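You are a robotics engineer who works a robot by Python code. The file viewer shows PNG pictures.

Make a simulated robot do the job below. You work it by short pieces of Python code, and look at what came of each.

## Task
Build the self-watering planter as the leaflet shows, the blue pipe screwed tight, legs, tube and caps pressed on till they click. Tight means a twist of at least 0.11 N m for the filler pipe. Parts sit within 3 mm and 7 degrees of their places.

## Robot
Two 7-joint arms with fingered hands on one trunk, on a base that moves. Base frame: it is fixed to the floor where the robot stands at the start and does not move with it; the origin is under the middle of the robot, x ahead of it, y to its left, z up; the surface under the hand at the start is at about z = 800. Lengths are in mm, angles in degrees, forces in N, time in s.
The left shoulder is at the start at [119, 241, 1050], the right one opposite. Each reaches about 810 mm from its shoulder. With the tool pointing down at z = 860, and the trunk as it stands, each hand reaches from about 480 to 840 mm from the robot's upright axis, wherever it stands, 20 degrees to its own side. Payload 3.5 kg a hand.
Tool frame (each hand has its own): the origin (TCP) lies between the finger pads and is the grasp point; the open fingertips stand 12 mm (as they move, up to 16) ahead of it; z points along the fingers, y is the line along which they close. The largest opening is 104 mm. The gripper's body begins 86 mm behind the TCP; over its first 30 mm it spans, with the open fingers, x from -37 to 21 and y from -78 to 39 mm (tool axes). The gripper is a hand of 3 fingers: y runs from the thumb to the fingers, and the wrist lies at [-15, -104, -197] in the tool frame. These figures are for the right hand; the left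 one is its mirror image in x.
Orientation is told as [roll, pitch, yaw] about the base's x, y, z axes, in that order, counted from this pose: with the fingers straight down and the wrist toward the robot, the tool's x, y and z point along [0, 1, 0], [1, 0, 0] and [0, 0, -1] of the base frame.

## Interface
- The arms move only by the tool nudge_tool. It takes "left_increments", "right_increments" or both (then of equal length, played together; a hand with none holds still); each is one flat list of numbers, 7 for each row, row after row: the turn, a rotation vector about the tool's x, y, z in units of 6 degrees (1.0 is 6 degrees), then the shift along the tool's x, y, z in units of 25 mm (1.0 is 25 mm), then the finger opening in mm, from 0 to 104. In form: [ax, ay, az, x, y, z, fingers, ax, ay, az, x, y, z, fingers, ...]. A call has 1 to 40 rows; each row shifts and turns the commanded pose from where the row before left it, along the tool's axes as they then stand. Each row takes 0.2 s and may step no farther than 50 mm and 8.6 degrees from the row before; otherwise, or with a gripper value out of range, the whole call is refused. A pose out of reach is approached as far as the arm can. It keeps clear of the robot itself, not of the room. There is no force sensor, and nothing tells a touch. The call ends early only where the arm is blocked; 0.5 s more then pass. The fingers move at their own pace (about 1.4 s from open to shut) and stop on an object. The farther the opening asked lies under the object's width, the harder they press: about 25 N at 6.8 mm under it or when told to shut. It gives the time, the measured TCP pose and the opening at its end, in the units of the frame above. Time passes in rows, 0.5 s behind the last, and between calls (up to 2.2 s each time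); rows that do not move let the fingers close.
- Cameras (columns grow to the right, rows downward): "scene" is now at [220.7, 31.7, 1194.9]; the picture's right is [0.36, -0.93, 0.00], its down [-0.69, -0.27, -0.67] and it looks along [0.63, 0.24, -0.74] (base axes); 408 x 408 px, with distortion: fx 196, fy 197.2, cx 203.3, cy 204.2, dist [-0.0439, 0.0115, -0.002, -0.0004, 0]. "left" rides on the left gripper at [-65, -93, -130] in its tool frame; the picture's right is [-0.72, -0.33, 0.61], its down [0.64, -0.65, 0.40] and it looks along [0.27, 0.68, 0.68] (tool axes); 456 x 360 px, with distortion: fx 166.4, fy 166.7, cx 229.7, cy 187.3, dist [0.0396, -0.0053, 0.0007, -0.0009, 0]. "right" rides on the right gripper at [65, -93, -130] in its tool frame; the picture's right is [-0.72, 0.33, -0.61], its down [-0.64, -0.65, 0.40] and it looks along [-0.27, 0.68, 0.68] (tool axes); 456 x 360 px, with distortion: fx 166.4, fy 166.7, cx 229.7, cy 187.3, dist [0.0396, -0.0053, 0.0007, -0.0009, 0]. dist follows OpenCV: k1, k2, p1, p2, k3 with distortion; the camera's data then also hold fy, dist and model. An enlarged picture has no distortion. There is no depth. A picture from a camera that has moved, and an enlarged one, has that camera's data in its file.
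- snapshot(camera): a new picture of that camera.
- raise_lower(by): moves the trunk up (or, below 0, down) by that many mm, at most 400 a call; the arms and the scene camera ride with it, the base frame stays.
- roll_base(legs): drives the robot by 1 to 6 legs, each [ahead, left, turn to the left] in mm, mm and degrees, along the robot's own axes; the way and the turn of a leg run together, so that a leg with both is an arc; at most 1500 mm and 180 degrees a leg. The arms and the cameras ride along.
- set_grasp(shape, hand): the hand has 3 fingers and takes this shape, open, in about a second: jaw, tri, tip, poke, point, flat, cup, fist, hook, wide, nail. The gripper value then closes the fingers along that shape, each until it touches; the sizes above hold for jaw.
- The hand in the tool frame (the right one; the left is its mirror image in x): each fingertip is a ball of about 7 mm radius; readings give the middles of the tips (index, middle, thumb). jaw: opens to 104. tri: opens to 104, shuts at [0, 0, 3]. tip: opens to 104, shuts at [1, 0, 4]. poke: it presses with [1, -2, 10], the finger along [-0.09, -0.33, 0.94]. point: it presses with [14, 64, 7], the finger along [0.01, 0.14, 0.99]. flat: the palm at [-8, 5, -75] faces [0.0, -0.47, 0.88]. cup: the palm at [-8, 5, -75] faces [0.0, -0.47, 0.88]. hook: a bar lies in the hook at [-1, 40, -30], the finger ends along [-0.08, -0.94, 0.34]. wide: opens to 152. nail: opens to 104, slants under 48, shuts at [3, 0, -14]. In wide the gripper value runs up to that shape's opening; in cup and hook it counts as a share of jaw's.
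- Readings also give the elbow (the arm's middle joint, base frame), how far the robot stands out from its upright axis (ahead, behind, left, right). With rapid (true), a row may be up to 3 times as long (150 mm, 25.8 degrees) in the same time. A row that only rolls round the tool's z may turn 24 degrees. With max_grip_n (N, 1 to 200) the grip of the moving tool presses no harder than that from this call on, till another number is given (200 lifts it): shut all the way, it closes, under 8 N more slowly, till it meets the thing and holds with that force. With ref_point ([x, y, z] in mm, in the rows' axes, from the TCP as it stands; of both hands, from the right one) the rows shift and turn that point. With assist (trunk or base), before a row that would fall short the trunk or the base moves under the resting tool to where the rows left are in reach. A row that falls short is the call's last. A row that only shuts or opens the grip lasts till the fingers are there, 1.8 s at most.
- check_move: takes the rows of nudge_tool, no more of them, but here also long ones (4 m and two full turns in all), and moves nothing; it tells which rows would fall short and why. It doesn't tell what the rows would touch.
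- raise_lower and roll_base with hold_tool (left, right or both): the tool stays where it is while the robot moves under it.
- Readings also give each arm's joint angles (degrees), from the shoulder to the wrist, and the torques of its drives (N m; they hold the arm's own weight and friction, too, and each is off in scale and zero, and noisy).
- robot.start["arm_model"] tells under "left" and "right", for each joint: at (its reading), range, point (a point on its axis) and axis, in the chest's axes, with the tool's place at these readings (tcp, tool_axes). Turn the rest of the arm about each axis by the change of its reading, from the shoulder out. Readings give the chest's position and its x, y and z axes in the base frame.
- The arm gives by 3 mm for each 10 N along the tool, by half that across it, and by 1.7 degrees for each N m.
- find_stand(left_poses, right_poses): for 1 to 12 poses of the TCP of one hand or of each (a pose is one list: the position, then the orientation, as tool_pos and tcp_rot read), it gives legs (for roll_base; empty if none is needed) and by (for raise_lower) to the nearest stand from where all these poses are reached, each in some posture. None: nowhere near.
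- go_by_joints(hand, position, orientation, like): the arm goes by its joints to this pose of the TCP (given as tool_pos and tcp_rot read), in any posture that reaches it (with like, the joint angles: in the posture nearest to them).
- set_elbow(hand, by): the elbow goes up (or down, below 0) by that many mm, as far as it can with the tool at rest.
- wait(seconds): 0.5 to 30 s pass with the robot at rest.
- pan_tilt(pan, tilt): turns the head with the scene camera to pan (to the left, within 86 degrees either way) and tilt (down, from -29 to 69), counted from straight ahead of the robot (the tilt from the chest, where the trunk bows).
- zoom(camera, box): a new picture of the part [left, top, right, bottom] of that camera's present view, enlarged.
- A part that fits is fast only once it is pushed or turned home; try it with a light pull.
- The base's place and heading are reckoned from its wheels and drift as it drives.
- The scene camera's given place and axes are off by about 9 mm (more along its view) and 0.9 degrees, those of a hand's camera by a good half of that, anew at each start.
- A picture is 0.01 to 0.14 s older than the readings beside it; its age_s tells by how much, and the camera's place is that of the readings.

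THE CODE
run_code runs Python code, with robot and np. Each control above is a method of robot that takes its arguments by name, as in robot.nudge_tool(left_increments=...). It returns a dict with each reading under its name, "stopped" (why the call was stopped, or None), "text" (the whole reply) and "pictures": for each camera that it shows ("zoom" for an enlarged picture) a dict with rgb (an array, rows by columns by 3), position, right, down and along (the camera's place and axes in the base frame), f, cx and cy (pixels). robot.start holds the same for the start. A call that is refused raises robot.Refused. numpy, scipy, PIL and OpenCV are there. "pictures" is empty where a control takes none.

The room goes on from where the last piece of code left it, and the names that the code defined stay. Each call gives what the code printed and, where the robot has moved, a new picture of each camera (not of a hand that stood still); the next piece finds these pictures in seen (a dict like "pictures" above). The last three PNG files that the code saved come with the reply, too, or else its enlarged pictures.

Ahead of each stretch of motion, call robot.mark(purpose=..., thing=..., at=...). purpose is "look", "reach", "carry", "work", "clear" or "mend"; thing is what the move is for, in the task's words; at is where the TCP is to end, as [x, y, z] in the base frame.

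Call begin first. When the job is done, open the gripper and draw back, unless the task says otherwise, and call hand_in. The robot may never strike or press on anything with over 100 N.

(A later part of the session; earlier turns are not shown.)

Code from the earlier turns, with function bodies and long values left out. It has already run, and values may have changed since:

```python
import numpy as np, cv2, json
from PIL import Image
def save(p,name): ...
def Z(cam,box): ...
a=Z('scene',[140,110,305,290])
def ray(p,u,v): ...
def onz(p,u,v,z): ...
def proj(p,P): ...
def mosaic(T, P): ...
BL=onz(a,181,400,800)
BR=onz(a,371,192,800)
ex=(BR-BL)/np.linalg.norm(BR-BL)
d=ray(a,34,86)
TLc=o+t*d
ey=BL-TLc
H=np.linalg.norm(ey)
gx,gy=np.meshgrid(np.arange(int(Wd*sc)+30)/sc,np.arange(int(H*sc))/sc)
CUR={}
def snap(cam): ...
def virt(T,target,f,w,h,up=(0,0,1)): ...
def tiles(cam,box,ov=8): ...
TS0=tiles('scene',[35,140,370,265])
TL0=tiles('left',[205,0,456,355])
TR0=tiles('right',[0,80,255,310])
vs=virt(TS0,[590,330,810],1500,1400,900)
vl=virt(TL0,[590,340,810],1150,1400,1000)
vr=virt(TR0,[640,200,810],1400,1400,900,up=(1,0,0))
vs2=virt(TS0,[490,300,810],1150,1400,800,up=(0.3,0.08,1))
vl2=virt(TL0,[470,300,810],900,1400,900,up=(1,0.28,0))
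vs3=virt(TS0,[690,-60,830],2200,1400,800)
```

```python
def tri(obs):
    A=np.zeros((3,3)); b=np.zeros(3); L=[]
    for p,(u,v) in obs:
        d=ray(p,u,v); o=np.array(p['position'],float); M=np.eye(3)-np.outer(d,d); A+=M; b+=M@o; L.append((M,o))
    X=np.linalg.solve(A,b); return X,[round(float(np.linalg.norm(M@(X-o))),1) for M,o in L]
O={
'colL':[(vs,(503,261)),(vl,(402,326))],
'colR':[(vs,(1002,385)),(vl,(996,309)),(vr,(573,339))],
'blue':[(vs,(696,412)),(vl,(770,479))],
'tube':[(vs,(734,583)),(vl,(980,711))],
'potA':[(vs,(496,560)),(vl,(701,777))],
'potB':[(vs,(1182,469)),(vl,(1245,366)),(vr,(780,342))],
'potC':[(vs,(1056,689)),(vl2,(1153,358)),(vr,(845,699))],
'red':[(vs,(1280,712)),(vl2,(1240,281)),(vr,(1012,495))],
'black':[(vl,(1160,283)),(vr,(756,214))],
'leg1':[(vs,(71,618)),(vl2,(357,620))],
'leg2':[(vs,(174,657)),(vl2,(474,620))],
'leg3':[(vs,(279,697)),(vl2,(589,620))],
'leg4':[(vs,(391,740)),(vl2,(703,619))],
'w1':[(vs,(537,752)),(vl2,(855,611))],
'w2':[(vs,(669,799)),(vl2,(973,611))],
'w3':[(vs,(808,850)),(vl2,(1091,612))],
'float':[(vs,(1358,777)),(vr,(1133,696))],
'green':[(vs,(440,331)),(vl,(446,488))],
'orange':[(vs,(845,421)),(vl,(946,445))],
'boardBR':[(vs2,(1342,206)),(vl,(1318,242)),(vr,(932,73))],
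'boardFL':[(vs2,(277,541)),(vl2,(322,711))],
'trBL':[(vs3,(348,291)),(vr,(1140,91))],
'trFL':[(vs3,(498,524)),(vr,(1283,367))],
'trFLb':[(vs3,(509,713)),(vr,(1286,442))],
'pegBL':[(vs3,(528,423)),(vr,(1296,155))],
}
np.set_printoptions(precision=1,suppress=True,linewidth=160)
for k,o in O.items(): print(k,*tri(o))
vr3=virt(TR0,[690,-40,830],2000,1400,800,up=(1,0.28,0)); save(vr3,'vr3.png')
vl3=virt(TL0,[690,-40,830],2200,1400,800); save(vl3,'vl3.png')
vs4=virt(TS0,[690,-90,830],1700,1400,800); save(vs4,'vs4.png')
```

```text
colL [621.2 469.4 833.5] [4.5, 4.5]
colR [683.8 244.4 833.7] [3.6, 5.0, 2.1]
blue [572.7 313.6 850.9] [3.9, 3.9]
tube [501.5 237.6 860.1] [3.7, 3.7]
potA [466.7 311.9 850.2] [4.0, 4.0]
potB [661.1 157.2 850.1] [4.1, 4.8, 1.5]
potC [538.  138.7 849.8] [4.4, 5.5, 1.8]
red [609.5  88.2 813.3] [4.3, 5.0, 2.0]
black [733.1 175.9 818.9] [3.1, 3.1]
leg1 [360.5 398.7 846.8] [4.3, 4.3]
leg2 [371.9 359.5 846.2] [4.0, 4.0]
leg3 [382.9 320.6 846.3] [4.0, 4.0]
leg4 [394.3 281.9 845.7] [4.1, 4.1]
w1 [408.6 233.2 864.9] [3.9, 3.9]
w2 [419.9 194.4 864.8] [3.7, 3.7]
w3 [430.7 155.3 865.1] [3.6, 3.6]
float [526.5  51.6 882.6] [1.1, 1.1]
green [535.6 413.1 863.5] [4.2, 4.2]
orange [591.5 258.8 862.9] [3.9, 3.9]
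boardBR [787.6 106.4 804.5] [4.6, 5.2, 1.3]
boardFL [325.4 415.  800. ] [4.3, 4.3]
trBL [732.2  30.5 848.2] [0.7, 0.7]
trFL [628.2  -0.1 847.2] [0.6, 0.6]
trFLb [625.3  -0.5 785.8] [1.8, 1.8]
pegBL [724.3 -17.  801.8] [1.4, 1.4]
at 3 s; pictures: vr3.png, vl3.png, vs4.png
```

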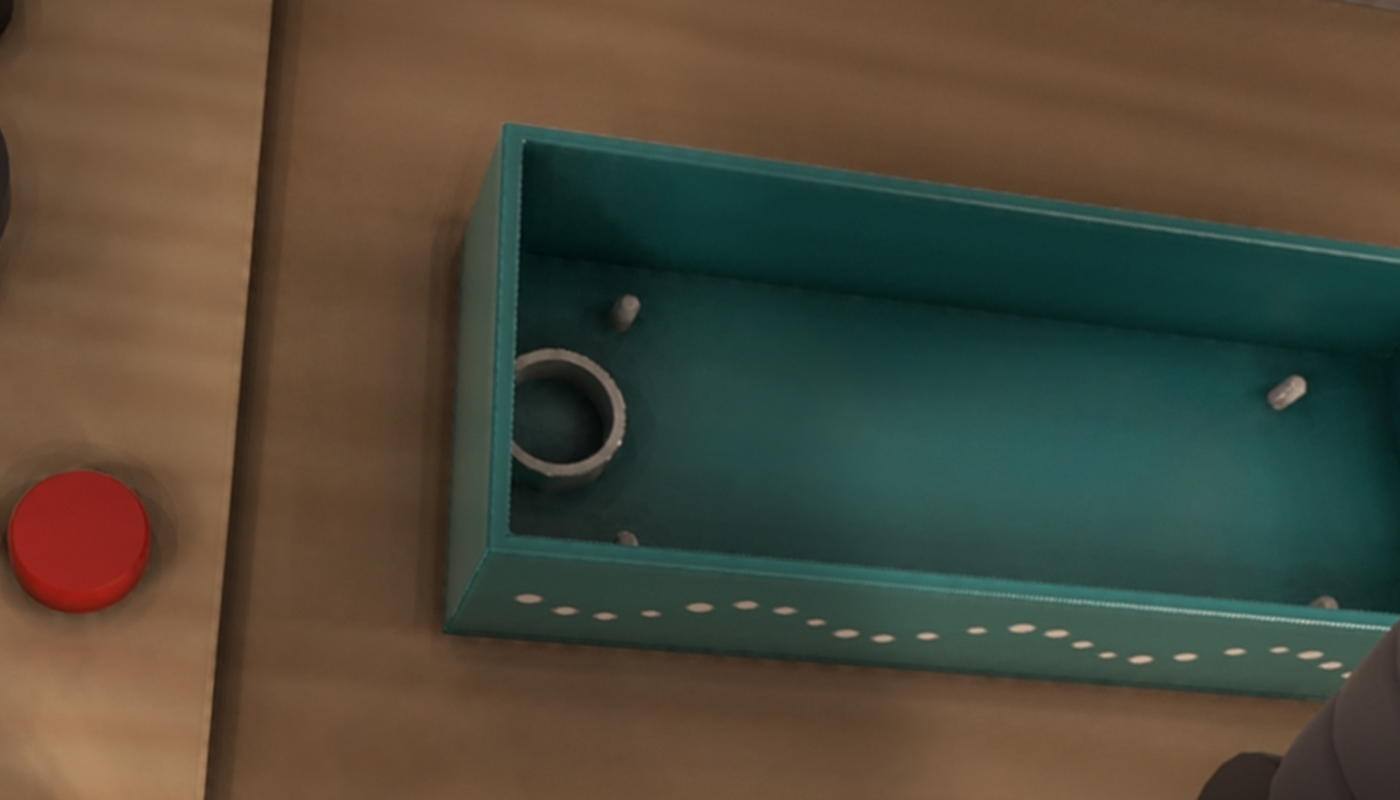

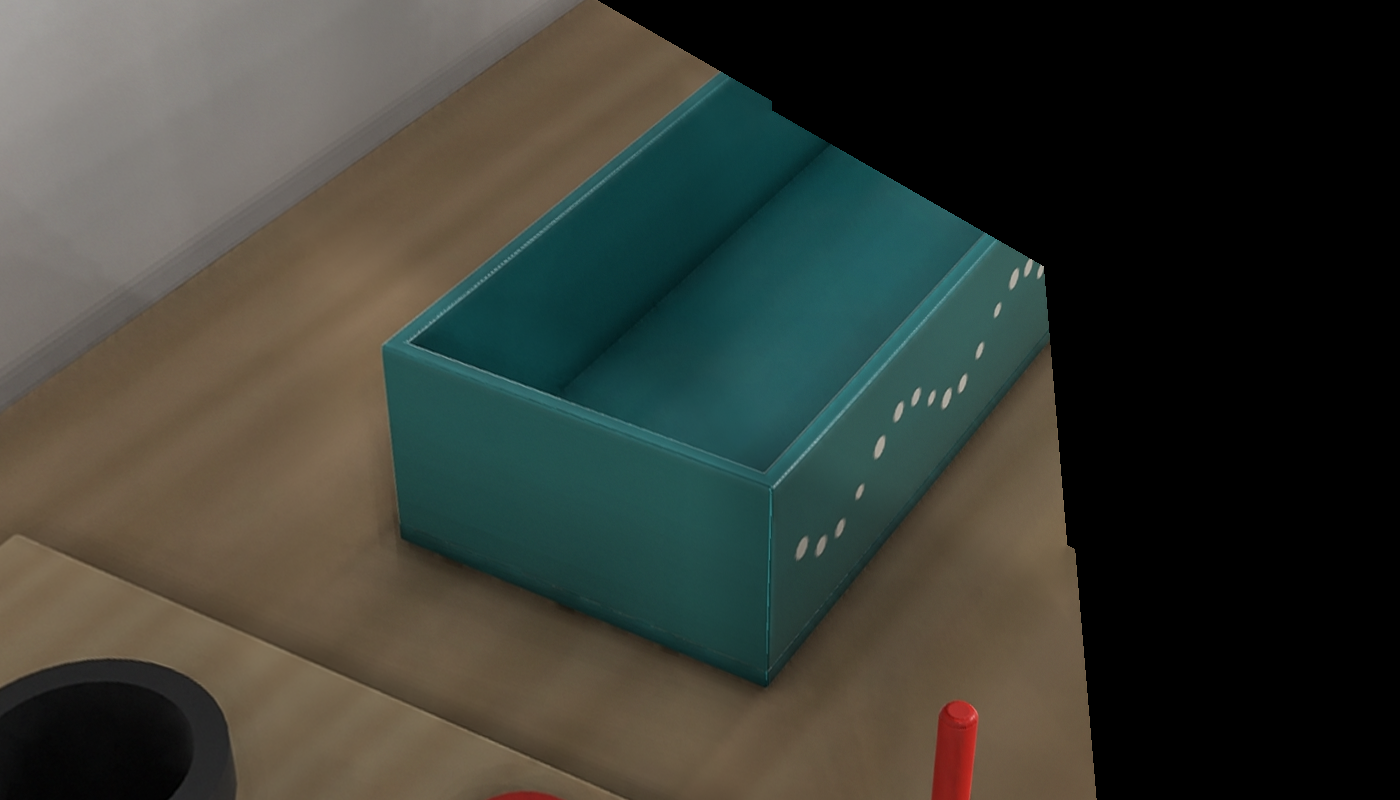

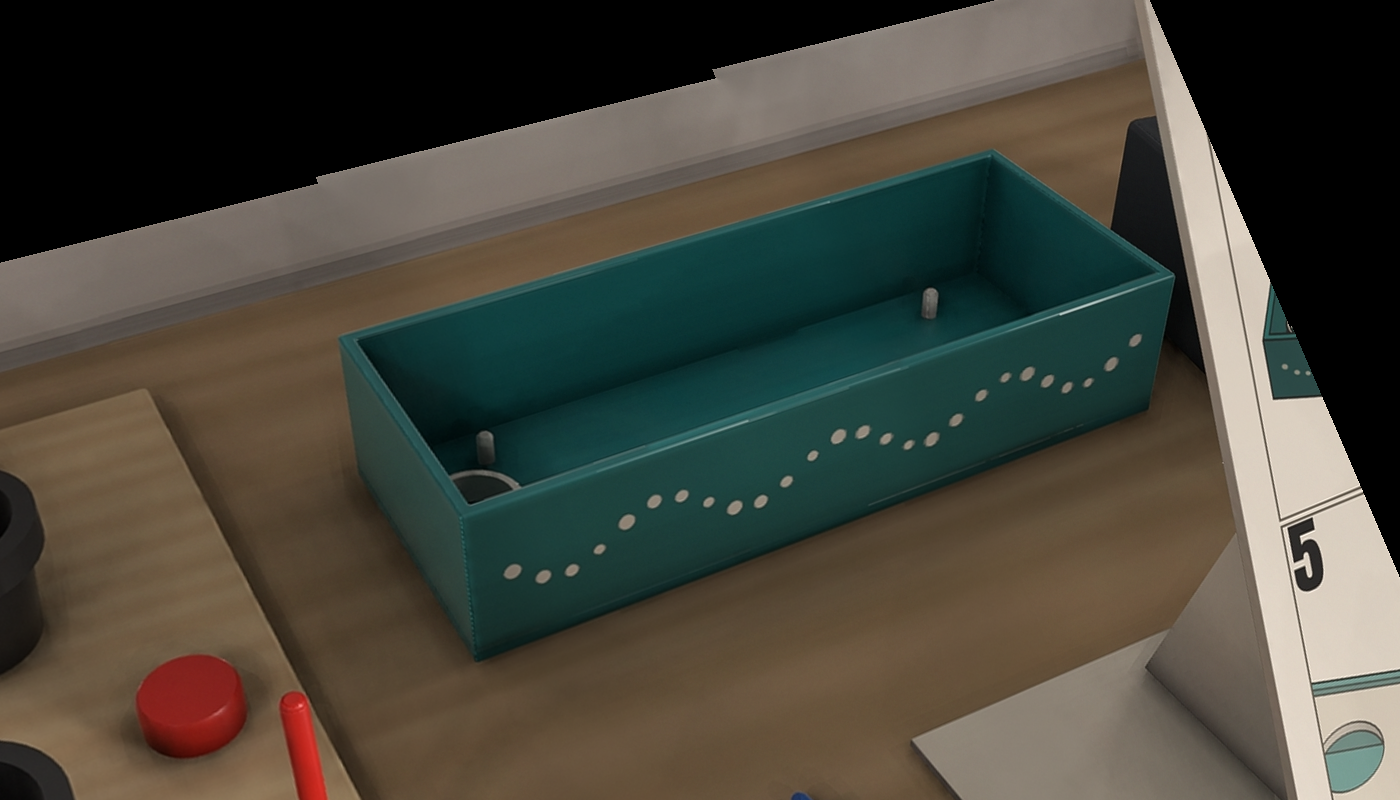

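```python
from scipy.optimize import least_squares
from scipy.spatial.transform import Rotation as Rot
# every virtual view remembers its real camera's given pose
def tag(v,T,cam,key):
    t=T[0]; v['cam']=cam; v['key']=key
    R=np.array([t['right'],t['down'],t['along']],float).T
    U,_,Vt=np.linalg.svd(R); v['R0']=U@Vt; v['p0']=np.array(t['position'],float); return v
for v in (vs,vs2,vs3,vs4): tag(v,TS0,'scene','s0')
for v in (vl,vl2,vl3): tag(v,TL0,'left','l0')
for v in (vr,vr3): tag(v,TR0,'right','r0')
def corr(v,c):
    R0=v['R0']; D=R0@Rot.from_rotvec(np.radians(c[3:6])).as_matrix()@R0.T
    q=dict(v); q['position']=v['p0']+R0@c[:3]
    for k in('right','down','along'): q[k]=D@np.array(v[k],float)
    return q
def blob(v,uv,r=14,sign=1):
    u0,v0=int(round(uv[0])),int(round(uv[1])); g=v['rgb'][v0-r:v0+r+1,u0-r:u0+r+1,0].astype(float)*sign
    lo=np.median(np.r_[g[0],g[-1],g[:,0],g[:,-1]]); hi=np.percentile(g,98)
    w=np.clip((g-lo)/(hi-lo),0,1); m=(w>0.3).astype(np.uint8); n,lab=cv2.connectedComponents(m)
    k=lab[r,r]
    if k==0: return np.array(uv,float)
    w=w*(cv2.dilate((lab==k).astype(np.uint8),np.ones((3,3),np.uint8))>0)
    yy,xx=np.mgrid[-r:r+1,-r:r+1]; return np.array([u0+(w*xx).sum()/w.sum(),v0+(w*yy).sum()/w.sum()])
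ds=[(512,571),(543,577),(572,570),(599,549),(627,522),(654,501),(682,496),(709,502),(734,508),(761,501),(786,481),(813,456),(838,437),(863,432),(886,439),(908,445),(932,439),(956,420),(981,395),(1005,377),(1027,373),(1047,381),(1067,387),(1088,383),(1111,364),(1135,340)]
dr=[(528,598),(565,610),(604,616),(651,613),(699,607),(746,604),(784,610),(816,622),(845,633),(882,638),(927,636),(976,630),(1022,628),(1056,633),(1082,644),(1107,655),(1140,659),(1184,657),(1234,651),(1279,650),(1309,655),(1330,665)]
dl=[(801,548),(821,546),(840,528),(859,492),(879,447),(898,411),(916,397),(931,398),(946,399),(963,383),(979,350),(997,310),(1014,279)]
for i in range(26):
    o=[(vs4,blob(vs4,ds[i],12))]
    if i<len(dr): o.append((vr3,blob(vr3,dr[i],17)))
    if i<len(dl): o.append((vl3,blob(vl3,dl[i],14)))
    O['d%d'%i]=o
O['trBL']+= [(vl3,(383,347))]; O['trFL']+=[(vl3,(773,488))]; O['trFLb']+=[(vl3,(767,687))]
O['float']+=[(vl3,(959,711))]
O['pegBR']=[(vs4,(931,293)),(vr3,(1296,384))]
O['trBR']=[(vs4,(993,151))]; O['trFR']=[(vs4,(1174,274))]; O['trFRb']=[(vs4,(1148,409))]
O['pegFL']=[(vr3,(627,540))]; O['pegFR']=[(vr3,(1325,605))]
names=list(O); X0=np.array([tri(O[n])[0] if len(O[n])>1 else onz(O[n][0][0],*O[n][0][1],820) for n in names]); ix={n:i for i,n in enumerate(names)}
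cams=['scene','left','right']
SG={'scene':[5,5,8,.55,.55,.55],'left':[3,3,4,.3,.3,.3],'right':[3,3,4,.3,.3,.3]}
def res(x):
    C={c:x[6*i:6*i+6] for i,c in enumerate(cams)}; X=x[18:].reshape(-1,3); r=[]
    for c in cams: r+=list(C[c]/SG[c])
    for n in names:
        for v,uv in O[n]: r+=list((proj(corr(v,C[v['cam']]),X[ix[n]])-uv)/v['f']*1200/(0.5 if n[0]=='d' else 1.2))
    g=lambda n:X[ix[n]]
    for grp in (['leg1','leg2','leg3','leg4'],['w1','w2','w3'],['potA','potB','potC'],['green','orange'],['boardBR','boardFL'],['trBL','trFL','trBR','trFR'],['trFLb','trFRb'],['pegBL','pegBR','pegFL','pegFR']):
        for n in grp[1:]: r.append((g(n)[2]-g(grp[0])[2])/0.2)
    r+=list((g('trFL')-g('trFLb'))[:2]/0.5)
    e=g('trFR')-g('trFL'); nrm=np.array([-e[1],e[0],0])/np.linalg.norm(e)
    for i in range(26): r.append((g('d%d'%i)-g('trFL'))@nrm/0.5)
    return np.array(r)
sol=least_squares(res,np.r_[np.zeros(18),X0.ravel()],loss='soft_l1'); x=sol.x
CAL={c:x[6*i:6*i+6] for i,c in enumerate(cams)}; X=x[18:].reshape(-1,3); PT={n:X[ix[n]] for n in names}
with np.printoptions(precision=2): print(CAL,np.sqrt(np.mean(sol.fun**2)))
e=PT['leg1']-PT['w3']; th=np.arctan2(-e[0],e[1]); print('table angle',np.degrees(th))
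RT=Rot.from_euler('z',th).as_matrix()
for n in names:
    if n[0]!='d': print(n,PT[n],PT[n]@RT)
sc=corr(tag(dict(snap('scene')),TS0,'scene','s0'),CAL['scene'])
zt=PT['trFLb'][2]
for nm,uv in [('edge',(20,360)),('edge',(200,365)),('edge',(400,355)),('wall',(75,153)),('wall',(350,151))]: print(nm,onz(sc,*uv,zt)@RT)
```

```text
{'scene': array([-1.36, -3.28,  2.82,  0.36,  0.39, -0.22]), 'left': array([ 0.34,  0.94, -0.11, -0.17, -0.06,  0.01]), 'right': array([0.82, 0.67, 0.2 , 0.24, 0.04, 0.73])} 0.4770050541073047
table angle 16.157705895408846
colL [625.9 471.4 831.5] [732.4 278.6 831.5]
colR [688.5 245.8 833.7] [729.7  44.5 833.7]
blue [575.2 313.8 851.2] [639.8 141.3 851.2]
tube [503.1 237.6 861.7] [549.4  88.2 861.7]
potA [468.5 311.4 851.6] [536.7 168.7 851.6]
potB [664.2 158.  851.6] [681.9 -33.1 851.6]
potC [540.3 139.7 851.6] [557.9 -16.2 851.6]
red [612.1  89.3 815.2] [612.7 -84.6 815.2]
black [738.9 177.8 814.7] [759.2 -34.8 814.7]
leg1 [362.7 396.7 849.4] [458.7 280.1 849.4]
leg2 [373.9 357.8 849.4] [458.7 239.7 849.4]
leg3 [384.8 319.5 849.4] [458.5 199.8 849.4]
leg4 [396.1 281.1 849.3] [458.7 159.8 849.3]
w1 [410.4 233.1 867.4] [459.  109.7 867.4]
w2 [421.6 194.6 867.4] [459.1  69.5 867.4]
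w3 [432.5 155.8 867.4] [458.7  29.3 867.4]
float [528.1  52.2 890.3] [521.7 -96.8 890.3]
green [538.2 413.2 863.5] [631.9 247.1 863.5]
orange [594.  259.  863.5] [642.6  83.5 863.5]
boardBR [792.4 107.  804.9] [ 790.9 -117.7  804.9]
boardFL [328.  411.9 804.9] [429.7 304.3 804.9]
trBL [729.4  31.  858.9] [ 709.2 -173.3  858.9]
trFL [624.3   1.2 859. ] [ 600.  -172.6  859. ]
trFLb [624.7   1.1 796.6] [ 600.3 -172.8  796.6]
pegBL [722.  -15.7 812.8] [ 689.1 -216.   812.8]
pegBR [ 774.9 -206.9  812.8] [ 686.8 -414.4  812.8]
trBR [ 803.8 -240.6  858.9] [ 705.1 -454.8  858.9]
trFR [ 699.3 -270.3  859. ] [ 596.5 -454.3  859. ]
trFRb [ 699.9 -271.1  796.6] [ 596.9 -455.1  796.6]
pegFL [657.9 -33.4 812.8] [ 622.6 -215.1  812.8]
pegFR [ 710.3 -223.9  812.8] [ 620.  -412.7  812.8]
edge [249.8 255.  796.6]
edge [240.6 -37.4 796.6]
edge [ 241.7 -371.4  796.6]
wall [843.4 410.8 796.6]
wall [ 847.2 -612.2  796.6]
at 3 s; pictures: none, as the robot has not moved
```

```python
AM=robot.start['arm_model']
R00=np.array([[0,1,0],[1,0,0],[0,0,-1.]]).T
def Rtool(rpy): return Rot.from_euler('xyz',rpy,degrees=True).as_matrix()@R00
def rpy_of(R): return Rot.from_matrix(R@R00.T).as_euler('xyz',degrees=True)
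def rodr(a,t):
    K=np.array([[0,-a[2],a[1]],[a[2],0,-a[0]],[-a[1],a[0],0]]); return np.eye(3)+np.sin(t)*K+(1-np.cos(t))*K@K
def fk(h,q):
    m=AM[h]; R=np.eye(3); t=np.zeros(3); pts=[]; axs=[]
    for i in range(7):
        a=np.array(m['axis'][i]); a/=np.linalg.norm(a); p=np.array(m['point'][i])
        pts.append(R@p+t); axs.append(R@a)
        Ri=rodr(a,np.radians(q[i]-m['at'][i])); t=R@(p-Ri@p)+t; R=R@Ri
    return R@np.array(m['tcp'])+t, R@np.array(m['tool_axes']).T, np.array(pts), np.array(axs)
def ik(h,p,R,q0,n=60):
    q=np.array(q0,float); rg=np.array(AM[h]['range'])
    for it in range(n):
        t,Rt,pts,axs=fk(h,q); e=np.r_[(p-t)/300,Rot.from_matrix(R@Rt.T).as_rotvec()]
        if np.linalg.norm(e)<1e-3: return q
        J=np.r_[np.cross(axs,t-pts).T/300,axs.T]
        free=np.ones(7,bool)
        for k in range(3):
            Jf=J*free; dq=np.degrees(Jf.T@np.linalg.solve(Jf@Jf.T+1e-4*np.eye(6),e))
            bad=((q<=rg[:,0]+1e-6)&(dq<0))|((q>=rg[:,1]-1e-6)&(dq>0))
            if not bad.any(): break
            free&=~bad
        dq*=min(1,20/np.abs(dq).max()); q=np.clip(q+dq,rg[:,0],rg[:,1])
    return None
def chest(r): return np.array(r['chest position']),np.array(r['chest axes']).T
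cp,cR=chest(robot.start)
def segd(a,b,P):
    d=b-a; t=np.clip((P-a)@d/(d@d),0,1); return np.linalg.norm(P-a-t[:,None]*d,axis=1).min()
LEAF=np.array([[305+149*s,-260-420*t,800+264*s] for s in np.linspace(0,1,12) for t in np.linspace(0,1,15)])
def study(bu,bv,hd,dz,poses):
    Rb=Rot.from_euler('z',hd,degrees=True).as_matrix(); C=np.array([bu,bv,dz])+Rb@cp; CR=Rb@cR
    for nm,P,yaws in poses:
        out=[]
        for y in yaws:
            q=ik('left',CR.T@(np.array(P)-C),CR.T@Rtool([0,0,y]),AM['left']['at'])
            if q is None: out.append('%d:--'%y); continue
            _,_,pts,_=fk('left',q); W=pts@CR.T+C
            out.append('%d:(j6 %d,el %d,lf %d)'%(y,q[5],W[3,2],segd(W[3],W[5],LEAF)))
        print(nm,' '.join(out))
Y=[30,0,-30,-60,-90,-120]
poses=[('pegBR',(687,-414,840),Y),('pegBRup',(687,-414,920),Y),('pegFR',(620,-413,840),Y),('pegBL',(689,-216,840),Y),('leg1',(459,280,840),Y),('leg4',(459,160,920),Y),('deck',(731,162,825),Y),('deckup',(731,162,950),Y),('w3',(459,29,860),Y),('w3up',(459,29,960),Y),('purple',(465,-40,960),Y),('green',(632,247,860),Y),('black',(759,-35,815),Y),('pipe',(652,-432,890),Y)]
for cfg in [(0,-300,-16,0),(0,-300,-16,100)]:
    print(cfg); study(*cfg,poses)
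```

```text
(0, -300, -16, 0)
pegBR 30:(j6 -101,el 1008,lf 52) 0:(j6 -92,el 963,lf 85) -30:(j6 -79,el 949,lf 107) -60:(j6 -74,el 952,lf 128) -90:(j6 -80,el 987,lf 112) -120:--
pegBRup 30:(j6 -104,el 1065,lf 34) 0:(j6 -97,el 1019,lf 62) -30:(j6 -86,el 996,lf 87) -60:(j6 -81,el 997,lf 108) -90:(j6 -87,el 1034,lf 92) -120:--
pegFR 30:(j6 -107,el 1024,lf 48) 0:(j6 -102,el 952,lf 66) -30:(j6 -88,el 933,lf 79) -60:(j6 -79,el 927,lf 107) -90:(j6 -82,el 941,lf 129) -120:(j6 -95,el 980,lf 108)
pegBL 30:(j6 -110,el 938,lf 128) 0:(j6 -94,el 927,lf 144) -30:(j6 -82,el 921,lf 188) -60:(j6 -81,el 929,lf 231) -90:(j6 -92,el 953,lf 240) -120:(j6 -107,el 1008,lf 183)
leg1 30:(j6 -96,el 860,lf 420) 0:(j6 -101,el 867,lf 418) -30:(j6 -108,el 902,lf 439) -60:(j6 -113,el 959,lf 462) -90:(j6 -112,el 1038,lf 465) -120:--
leg4 30:(j6 -110,el 911,lf 395) 0:(j6 -111,el 884,lf 430) -30:(j6 -114,el 897,lf 435) -60:(j6 -114,el 940,lf 461) -90:(j6 -114,el 1008,lf 485) -120:--
deck 30:(j6 -40,el 1117,lf 384) 0:(j6 -67,el 966,lf 391) -30:(j6 -77,el 994,lf 357) -60:-- -90:-- -120:--
deckup 30:(j6 -91,el 1003,lf 369) 0:(j6 -85,el 1016,lf 379) -30:(j6 -89,el 1075,lf 343) -60:-- -90:-- -120:--
w3 30:-- 0:-- -30:(j6 -113,el 825,lf 360) -60:(j6 -114,el 847,lf 385) -90:(j6 -114,el 892,lf 393) -120:(j6 -114,el 956,lf 378)
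w3up 30:-- 0:(j6 -114,el 934,lf 333) -30:(j6 -114,el 911,lf 374) -60:(j6 -115,el 924,lf 399) -90:(j6 -114,el 965,lf 404) -120:(j6 -115,el 1034,lf 389)
purple 30:-- 0:-- -30:(j6 -114,el 916,lf 308) -60:(j6 -115,el 912,lf 332) -90:(j6 -115,el 939,lf 338) -120:(j6 -114,el 993,lf 325)
green 30:(j6 -88,el 920,lf 410) 0:(j6 -86,el 931,lf 412) -30:(j6 -90,el 983,lf 416) -60:-- -90:-- -120:--
black 30:(j6 -89,el 933,lf 269) 0:(j6 -76,el 930,lf 303) -30:(j6 -73,el 940,lf 324) -60:(j6 -83,el 977,lf 290) -90:-- -120:--
pipe 30:(j6 -106,el 1052,lf 27) 0:(j6 -99,el 1000,lf 56) -30:(j6 -88,el 973,lf 75) -60:(j6 -80,el 969,lf 100) -90:(j6 -85,el 991,lf 106) -120:--
(0, -300, -16, 100)
pegBR 30:(j6 -93,el 1037,lf 19) 0:(j6 -82,el 1011,lf 58) -30:(j6 -68,el 1001,lf 85) -60:(j6 -63,el 1009,lf 104) -90:(j6 -71,el 1053,lf 80) -120:--
pegBRup 30:(j6 -100,el 1094,lf 45) 0:(j6 -91,el 1051,lf 54) -30:(j6 -77,el 1038,lf 80) -60:(j6 -72,el 1043,lf 103) -90:(j6 -79,el 1078,lf 95) -120:--
pegFR 30:(j6 -105,el 1029,lf 28) 0:(j6 -93,el 991,lf 42) -30:(j6 -77,el 980,lf 61) -60:(j6 -68,el 982,lf 91) -90:(j6 -72,el 999,lf 108) -120:(j6 -86,el 1043,lf 78)
pegBL 30:(j6 -99,el 987,lf 119) 0:(j6 -82,el 980,lf 141) -30:(j6 -69,el 982,lf 185) -60:(j6 -69,el 991,lf 223) -90:(j6 -83,el 1015,lf 224) -120:--
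leg1 30:(j6 -83,el 917,lf 396) 0:(j6 -87,el 934,lf 412) -30:(j6 -97,el 967,lf 434) -60:(j6 -108,el 1013,lf 448) -90:(j6 -111,el 1076,lf 443) -120:--
leg4 30:(j6 -99,el 941,lf 395) 0:(j6 -100,el 926,lf 406) -30:(j6 -107,el 940,lf 412) -60:(j6 -114,el 972,lf 434) -90:(j6 -114,el 1035,lf 474) -120:(j6 -114,el 1101,lf 481)
deck 30:(j6 -63,el 1014,lf 369) 0:(j6 -59,el 1013,lf 367) -30:-- -60:-- -90:-- -120:--
deckup 30:(j6 -43,el 1225,lf 406) 0:(j6 -70,el 1076,lf 400) -30:(j6 -80,el 1105,lf 364) -60:-- -90:-- -120:--
w3 30:-- 0:(j6 -91,el 901,lf 315) -30:(j6 -96,el 897,lf 358) -60:(j6 -106,el 910,lf 375) -90:(j6 -115,el 933,lf 383) -120:(j6 -113,el 991,lf 377)
w3up 30:-- 0:-- -30:(j6 -113,el 925,lf 373) -60:(j6 -114,el 947,lf 394) -90:(j6 -114,el 992,lf 401) -120:(j6 -114,el 1056,lf 389)
purple 30:-- 0:-- -30:(j6 -109,el 931,lf 308) -60:(j6 -110,el 942,lf 332) -90:(j6 -114,el 967,lf 337) -120:(j6 -114,el 1019,lf 325)
green 30:(j6 -76,el 971,lf 394) 0:(j6 -75,el 987,lf 401) -30:(j6 -82,el 1039,lf 405) -60:-- -90:-- -120:--
black 30:(j6 -77,el 993,lf 257) 0:(j6 -62,el 995,lf 292) -30:(j6 -60,el 1006,lf 310) -60:(j6 -73,el 1059,lf 258) -90:-- -120:--
pipe 30:(j6 -102,el 1075,lf 22) 0:(j6 -92,el 1031,lf 36) -30:(j6 -78,el 1017,lf 59) -60:(j6 -70,el 1018,lf 86) -90:(j6 -76,el 1042,lf 91) -120:--
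at 3 s; pictures: none, as the robot has not moved
```

```python
for z in (600,750,860,960,1100,1300,1500):
    r=robot.find_stand(left_poses=[[1100,240,z,0,0,0]]); print(z,r['text'].replace('\n',' | ')[:200])
for dx in (330,360,390,420,450,500):
    r=robot.check_move(left_increments=[0,0,0,-100/25,dx/25,180/25,104]); print(dx,r['text'][:400])
```

```text
600 legs: None | by: None
750 legs: None | by: None
860 legs: None | by: None
960 legs: None | by: None
1100 legs: None | by: None
1300 legs: None | by: None
1500 legs: None | by: None
330 every row is in reach
left fingertips at the last pose, as now bent (base frame): [[838.0, 240.0, 857.0], [839.0, 257.0, 856.0], [721.0, 246.0, 858.0]]
360 left hand would fall short: row 1 (row 1: the arm is stretched; short by 4.0 mm and 0.0 degrees; the last pose is in reach with the trunk moved by -50.0 mm; with assist the robot looks for a place from which the rows are in reach)
left fingertips at the last pose, as now bent (base frame): [[868.0, 240.0, 857.0], [869.0, 257.0, 856.0], [751.0, 246.0, 858.0]]
390 left hand would fall short: row 1 (row 1: the arm is stretched; short by 38.0 mm and 0.0 degrees; the last pose is in reach with the trunk moved by -100.0 mm; with assist the robot looks for a place from which the rows are in reach)
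left fingertips at the last pose, as now bent (base frame): [[898.0, 240.0, 857.0], [899.0, 257.0, 856.0], [781.0, 246.0, 858.0]]
420 left hand would fall short: row 1 (row 1: the arm is stretched; short by 72.0 mm and 0.0 degrees; no clear posture reaches the last pose from here; it does with the base 100.0 mm ahead and 0.0 to the left and the trunk moved by -150.0; with assist the robot looks for a place from which the rows are in reach)
left fingertips at the last pose, as now bent (base frame): [[928.0, 240.0, 857.0], [929.0
450 left hand would fall short: row 1 (row 1: the arm is stretched; short by 106.0 mm and 0.0 degrees; no clear posture reaches the last pose from here; it does with the base 100.0 mm ahead and 0.0 to the left and the trunk moved by -150.0; with assist the robot looks for a place from which the rows are in reach)
left fingertips at the last pose, as now bent (base frame): [[958.0, 240.0, 857.0], [959.
500 left hand would fall short: row 1 (row 1: the arm is stretched; short by 160.0 mm and 0.0 degrees; no clear posture reaches the last pose from here; it does with the base 200.0 mm ahead and 0.0 to the left; with assist the robot looks for a place from which the rows are in reach)
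left fingertips at the last pose, as now bent (base frame): [[1008.0, 240.0, 857.0], [1009.0, 257.0, 856.0], [891.0, 24
at 3 s; pictures: scene
```

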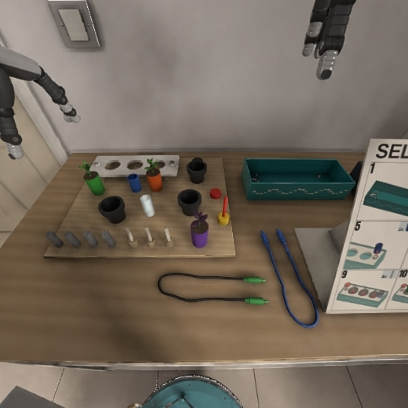

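```python
for z in (860,1100,1300):
  for x in (740,780,820,860,900,950):
    r=robot.find_stand(left_poses=[[x,240,z,0,0,0]]); print(z,x,r['text'].replace('\n',' | ')[:200])
def T2B(P): return RT@np.array(P,float)
ps=[list(T2B(P))+[0,0,y+16.2] for P,y in [((687,-414,840),-90),((620,-413,840),-90),((459,280,840),-30),((459,160,900),-30),((459,29,860),-60),((632,247,860),0)]]
print(robot.find_stand(left_poses=ps)['text'])
ps=[list(T2B(P))+[0,0,y+16.2] for P,y in [((731,162,825),-90),((653,-314,855),-90)]]
print(robot.find_stand(left_poses=ps)['text'])
ps=[list(T2B(P))+[0,0,y+16.2] for P,y in [((731,162,825),-90),((653,-314,855),-90),((687,-414,840),-90)]]
print(robot.find_stand(left_poses=ps)['text'])
```

```text
860 740 legs: [[0.0, 0.0, -15.0]] | by: 0.0
860 780 legs: [[0.0, 0.0, -30.0]] | by: 0.0
860 820 legs: [[0.0, 75.0, 0.0], [0.0, 0.0, -30.0]] | by: 0.0
860 860 legs: [[0.0, 75.0, 0.0], [0.0, 0.0, -30.0]] | by: 0.0
860 900 legs: [[0.0, 75.0, 0.0], [0.0, 0.0, -60.0]] | by: 0.0
860 950 legs: [[300.0, 750.0, 0.0], [0.0, 0.0, -90.0]] | by: 0.0
1100 740 legs: [[0.0, 75.0, 0.0], [0.0, 0.0, -30.0]] | by: 100.0
1100 780 legs: [[0.0, 75.0, 0.0], [0.0, 0.0, -60.0]] | by: 100.0
1100 820 legs: [[0.0, 75.0, 0.0], [0.0, 0.0, -60.0]] | by: 200.0
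1100 860 legs: [[0.0, 75.0, 0.0], [0.0, 0.0, -60.0]] | by: 200.0
1100 900 legs: None | by: None
1100 950 legs: None | by: None
1300 740 legs: [[0.0, 0.0, -60.0]] | by: 300.0
1300 780 legs: [[0.0, 75.0, 0.0], [0.0, 0.0, -60.0]] | by: 400.0
1300 820 legs: [[0.0, 75.0, 0.0], [0.0, 0.0, -60.0]] | by: 400.0
1300 860 legs: [[0.0, 75.0, 0.0], [0.0, 0.0, -60.0]] | by: 400.0
1300 900 legs: None | by: None
1300 950 legs: None | by: None
legs: [[75.0, -150.0, 0.0], [0.0, 0.0, -30.0]]
by: 0.0
legs: [[0.0, 75.0, 0.0], [0.0, 0.0, -30.0]]
by: 0.0
legs: [[0.0, 75.0, 0.0], [0.0, 0.0, -60.0]]
by: -100.0
at 3 s; pictures: scene
```

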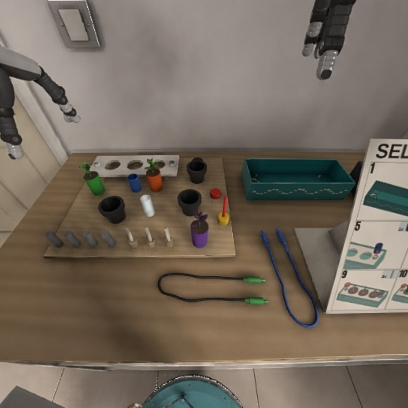

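```python
def dec3(a1,a2,a3,R):
    # R = rot(a1,t1) rot(a2,t2) rot(a3,t3): two solutions
    p=a3; q=R@a3; c=a1@a2
    al=(c*(a2@p)-a1@q)/(c*c-1); be=(c*(a1@q)-a2@p)/(c*c-1); cr=np.cross(a1,a2)
    g2=(1-al*al-be*be-2*al*be*c)/(cr@cr)
    if g2<0: return []
    def ang(a,u,v):
        u=u-a*(a@u); v=v-a*(a@v); return np.arctan2(a@np.cross(u,v),u@v)
    out=[]
    for s in (1,-1):
        z=al*a1+be*a2+s*np.sqrt(g2)*cr; t2=ang(a2,p,z); t1=ang(a1,z,q)
        R3=(rodr(a1,t1)@rodr(a2,t2)).T@R; u=np.cross(a3,a2); out.append(np.degrees([t1,t2,ang(a3,u,R3@u)]))
    return out
_m=AM['left']; AX=[np.array(a)/np.linalg.norm(a) for a in _m['axis']]; PP=np.array(_m['point']); S0=PP[1]; E0=PP[3]; W0=PP[5]; AT=np.array(_m['at']); RG=np.array(_m['range']); TA=np.array(_m['tool_axes']).T; WT=TA.T@(W0-np.array(_m['tcp']))
q4s=np.linspace(8,144,300); d4=np.array([np.linalg.norm(E0+rodr(AX[3],np.radians(q-AT[3]))@(W0-E0)-S0) for q in q4s]); i0=d4.argmax()
def wrap(q): return (q+180)%360-180
def ikall(p,R,sw=np.arange(-180,180,6)):
    W=p+R@WT; D=np.linalg.norm(W-S0)
    if D>d4.max() or D<d4.min(): return []
    q4=np.interp(-D,-d4[i0:],q4s[i0:]); R4=rodr(AX[3],np.radians(q4-AT[3])); w=E0+R4@(W0-E0)-S0; e=E0-S0
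    a=w/np.linalg.norm(w); b=e-a*(a@e); b/=np.linalg.norm(b); F0=np.c_[a,b,np.cross(a,b)]
    a1=(W-S0)/D; dn=np.array([0,0,-1.]); dn=dn-a1*(a1@dn); dn/=np.linalg.norm(dn); out=[]
    for s in sw:
        b1=rodr(a1,np.radians(s))@dn; Rs=np.c_[a1,b1,np.cross(a1,b1)]@F0.T
        for t in dec3(*AX[:3],Rs):
            qa=wrap(t+AT[:3])
            if (qa<RG[:3,0]).any() or (qa>RG[:3,1]).any(): continue
            for t2 in dec3(*AX[4:],(Rs@R4).T@R@TA.T):
                qb=wrap(t2+AT[4:])
                if (qb<RG[4:,0]).any() or (qb>RG[4:,1]).any() or qb[1]>0: continue
                out.append((s,np.r_[qa,q4,qb],S0+Rs@e,W))
    return out
def study(bu,bv,hd,poses,Y):
    Rb=Rot.from_euler('z',hd,degrees=True).as_matrix(); C=np.array([bu,bv,0])+Rb@cp; CR=Rb@cR
    print('stand',bu,bv,hd,'shoulder',C+CR@S0)
    for nm,P in poses:
        out=[]
        for y in Y:
            L=ikall(CR.T@(np.array(P)-C),CR.T@Rtool([0,0,y]),np.arange(0,150,8))
            if not L: out.append('%4d:    --    '%y); continue
            zs=[(C+CR@l[2])[2] for l in L]; k=int(np.argmin(np.abs(np.array(zs)-1000)))
            out.append('%4d:%4d-%4d/%3d'%(y,min(zs),max(zs),segd(C+CR@L[k][2],C+CR@L[k][3],LEAF)))
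        print('%8s'%nm,' '.join(out))
poses=[('pegBR',(687,-414,840)),('pegBRup',(687,-414,920)),('pegFL',(622,-215,840)),('leg1',(459,280,840)),('leg4',(459,160,840)),('leg4up',(459,160,930)),('deck',(731,162,825)),('deckup',(731,162,950)),('w3',(459,29,860)),('w3up',(459,29,960)),('purple',(465,-40,855)),('purpleup',(465,-40,960)),('float',(522,-97,940)),('green',(632,247,860)),('pipe',(652,-432,890))]
for cfg in [(20,-90,-46),(10,-160,-32)]: study(*cfg,poses,[0,-30,-60,-90,-120,-150])
```

```text
stand 20 -90 -46 shoulder [ 275.2   -9.1 1050. ]
   pegBR    0: 890-1163/122  -30: 873-1165/143  -60: 880-1147/175  -90: 914-1128/199 -120: 998-1068/138 -150:    --    
 pegBRup    0: 938-1202/104  -30: 920-1204/131  -60: 927-1187/166  -90: 961-1167/177 -120:1054-1102/111 -150:    --    
   pegFL    0: 943-1247/ 91  -30: 824-1256/141  -60: 810-1254/194  -90: 829-1239/237 -120: 876-1164/267 -150: 928-1144/270
    leg1    0: 816- 991/548  -30: 848- 996/567  -60: 902-1002/573  -90: 982-1195/574 -120:1036-1207/575 -150:1090-1201/564
    leg4    0:    --      -30: 819- 992/488  -60: 851- 997/518  -90: 910-1001/525 -120: 972-1229/508 -150:1034-1261/471
  leg4up    0:    --      -30: 884-1015/495  -60: 910-1018/522  -90: 965-1023/528 -120:1025-1086/511 -150:1118-1206/474
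    deck    0: 830-1233/471  -30: 853-1212/515  -60: 889-1178/517  -90: 957-1097/479 -120:1030-1054/416 -150:    --    
  deckup    0: 919-1280/473  -30: 929-1270/508  -60: 980-1235/494  -90:1051-1145/465 -120:    --     -150:    --    
      w3    0:    --      -30:    --      -60:    --      -90: 852-1008/393 -120: 909-1236/378 -150: 969-1272/343
    w3up    0:    --      -30:    --      -60:    --      -90: 917-1079/404 -120: 958-1202/389 -150:1009-1252/356
  purple    0:    --      -30:    --      -60:    --      -90:    --     -120: 870-1230/312 -150: 925-1245/281
purpleup    0:    --      -30:    --      -60:    --      -90: 918-1178/338 -120: 931-1229/325 -150: 974-1246/296
   float    0:    --      -30:    --      -60:    --      -90: 891-1243/289 -120: 933-1231/289 -150: 983-1219/271
   green    0: 838-1265/526  -30: 861-1242/558  -60: 911-1211/552  -90: 979-1136/527 -120:1050-1141/512 -150:1093-1148/489
    pipe    0: 914-1190/ 89  -30: 894-1209/111  -60: 898-1194/143  -90: 925-1162/171 -120: 987-1113/144 -150:    --    
stand 10 -160 -32 shoulder [ 238.1  -19.8 1050. ]
   pegBR    0: 904-1148/102  -30: 887-1164/128  -60: 898-1158/159  -90: 943-1105/169 -120:    --     -150:    --    
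 pegBRup    0: 951-1186/ 82  -30: 934-1202/113  -60: 945-1196/146  -90: 991-1142/131 -120:    --     -150:    --    
   pegFL    0: 908-1213/ 91  -30: 806-1242/141  -60: 819-1238/194  -90: 841-1185/237 -120: 888-1144/264 -150: 954-1139/256
    leg1    0: 825-1001/555  -30: 859-1245/576  -60: 914-1161/577  -90: 967-1168/562 -120:1037-1190/565 -150:1085-1184/555
    leg4    0:    --      -30: 827- 999/488  -60: 860-1267/518  -90: 917-1204/525 -120: 974-1217/508 -150:1030-1245/471
  leg4up    0: 887-1024/450  -30: 890-1022/495  -60: 918-1087/522  -90: 972-1227/528 -120:1055-1242/511 -150:1112-1288/474
    deck    0: 848-1213/469  -30: 875-1188/502  -60: 922-1144/479  -90:    --     -120:    --     -150:    --    
  deckup    0: 925-1261/466  -30: 951-1246/481  -60:1003-1199/433  -90:    --     -120:    --     -150:    --    
      w3    0:    --      -30:    --      -60:    --      -90: 855-1233/393 -120: 909-1222/378 -150: 964-1257/343
    w3up    0:    --      -30:    --      -60: 917-1177/399  -90: 934-1229/404 -120: 980-1246/389 -150:1061-1262/356
  purple    0:    --      -30:    --      -60:    --      -90: 842-1290/325 -120: 870-1216/312 -150: 921-1229/281
purpleup    0:    --      -30:    --      -60:    --      -90: 910-1226/338 -120: 948-1215/325 -150: 994-1230/296
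   float    0:    --      -30:    --      -60: 902-1287/272  -90: 906-1228/289 -120: 932-1215/289 -150:1005-1226/271
   green    0: 852-1250/525  -30: 878-1224/548  -60: 933-1187/526  -90:1001-1110/491 -120:1073-1086/450 -150:    --    
    pipe    0: 924-1177/ 74  -30: 906-1194/ 97  -60: 913-1192/128  -90: 948-1155/147 -120:1062-1073/ 75 -150:    --
at 3 s; pictures: none, as the robot has not moved
```

```python
robot.mark(purpose='reach',thing='legs',at=[600,0,1040])
r=robot.roll_base(legs=[[59,-68,-30]])
print(r['text'])
```

```text
time: 5.2
left_tool_pos: [602.7, -10.1, 1039.4]
left_tcp_rot: [0.0, 0.0, -30.9]
left_width: 103.9
left_shape: jaw
left_fingertips: [[-5.9, 58.1, 3.2], [10.5, 59.2, 3.7], [-0.6, -59.4, 2.2]]
left_joint angles: [82.0, 65.8, -14.6, 125.5, 81.2, -115.2, 42.7]
left_joint torques: [5.39, 2.23, 5.13, -0.69, -0.34, 0.7, 0.09]
left_elbow: [517.3, 233.8, 1022.6]
right_tool_pos: [495.5, -393.9, 1141.3]
right_tcp_rot: [0.1, -0.1, -30.9]
right_width: 103.7
right_shape: jaw
right_fingertips: [[6.8, 58.4, 2.9], [-11.1, 59.3, 4.2], [0.3, -58.7, 1.7]]
right_joint angles: [125.5, 9.4, -57.3, 81.6, 66.3, -115.2, 61.8]
right_joint torques: [10.52, 1.86, 4.43, -0.4, -0.23, 0.29, -0.04]
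right_elbow: [246.4, -510.0, 1166.3]
trunk travel left (down, up): [-150.0, 604.0]
robot x, y, heading: [40.4, -82.6, -30.8]
stands out: [630.0, 240.0, 589.0, 338.0]
chest position: [124.6, -129.8, 1056.4]
chest axes: [[0.8253, -0.4915, -0.2779], [0.5116, 0.8592, -0.0002], [0.2388, -0.142, 0.9606]]
head pan, tilt: [15.0, 48.1]
at 5 s; pictures: scene, right, left
```

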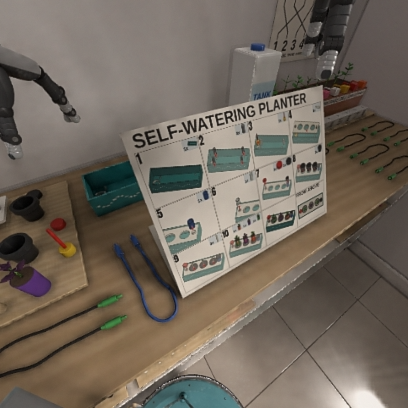

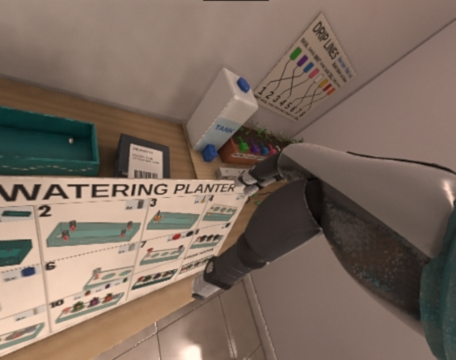

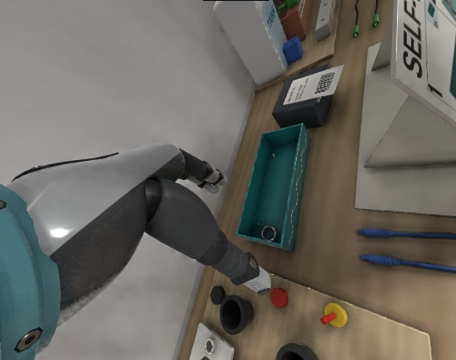

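```python
ST1=r
TLf=tiles('scene',[118,85,330,300])
TL1=tiles('left',[180,100,456,360]); TR1=tiles('right',[0,95,180,185])
o=TLf[0]; 
pp=r['pictures']['scene']
BL=onz(pp,181,297,800); BR=onz(pp,327,215,800); ex=(BR-BL)/np.linalg.norm(BR-BL)
d=ray(pp,122,131); o=np.array(pp['position']); n=np.cross(ex,TLc-onz(a,181,400,800)); n/=np.linalg.norm(n)
TLn=o+d*((BL-o)@n)/(d@n); ey=BL-TLn; ey-=ex*(ey@ex); H=np.linalg.norm(ey)
gx,gy=np.meshgrid(np.arange(1560)/3.6-5,np.arange(int(H*3.6))/3.6)
Image.fromarray(mosaic(TLf,TLn+gx[...,None]*ex+gy[...,None]*ey/H)).save('leaf.png')
U=RT[:,0]; V=RT[:,1]
vl5=tag(virt(TL1,T2B((650,-300,830)),1500,1400,800,up=U),TL1,'left','l1'); save(vl5,'vl5.png')
vr5=tag(virt(TR1,T2B((650,-380,830)),2200,1200,700,up=U),TR1,'right','r1'); save(vr5,'vr5.png')
robot.mark(purpose='look',thing='legs',at=[603,-10,1040])
r=robot.pan_tilt(pan=72,tilt=46)
```

```text
Traceback (most recent call last):
  File "code15", line 5, in <module>
    pp=r['pictures']['scene']
       ~~~~~~~~~~~~~^^^^^^^^^
KeyError: 'scene'
at 5 s; pictures: 165_zoom.png, 166_zoom.png, 167_zoom.png
```

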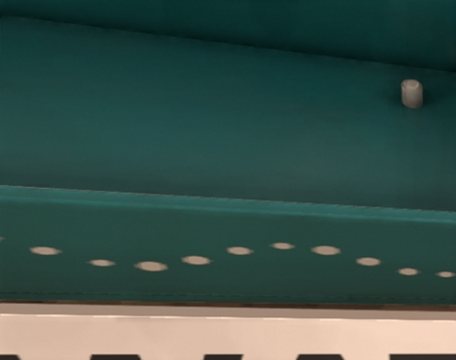

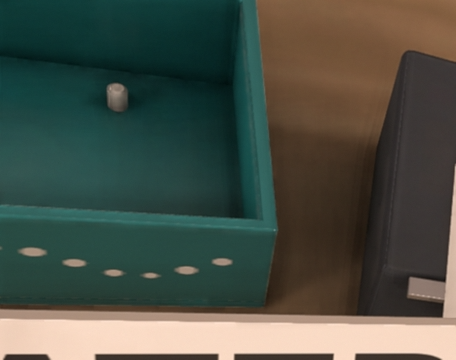

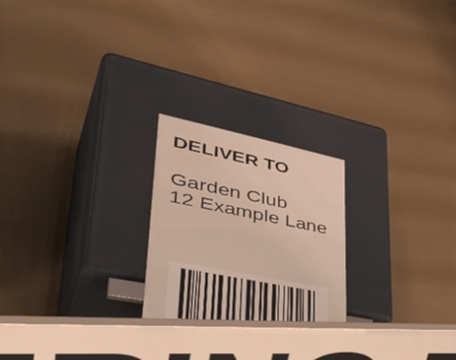

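```python
pp=snap('scene')
BL=onz(pp,181,297,800); BR=onz(pp,327,215,800); ex=(BR-BL)/np.linalg.norm(BR-BL)
d=ray(pp,122,131); o=np.array(pp['position']); n=np.cross(ex,TLc-onz(a,181,400,800)); n/=np.linalg.norm(n)
TLn=o+d*((BL-o)@n)/(d@n); ey=BL-TLn; ey-=ex*(ey@ex); H=np.linalg.norm(ey)
gx,gy=np.meshgrid(np.arange(1560)/3.6-5,np.arange(int(H*3.6))/3.6)
Image.fromarray(mosaic(TLf,TLn+gx[...,None]*ex+gy[...,None]*ey/H)).save('leaf.png')
U=RT[:,0]; V=RT[:,1]
vl5=tag(virt(TL1,T2B((650,-300,830)),1500,1400,800,up=U),TL1,'left','l1'); save(vl5,'vl5.png')
vr5=tag(virt(TR1,T2B((650,-380,830)),2200,1200,700,up=U),TR1,'right','r1'); save(vr5,'vr5.png')
robot.mark(purpose='look',thing='legs',at=[603,-10,1040])
r=robot.pan_tilt(pan=72,tilt=46)
```

```text
at 7 s; pictures: scene, leaf.png, vl5.png, vr5.png
```

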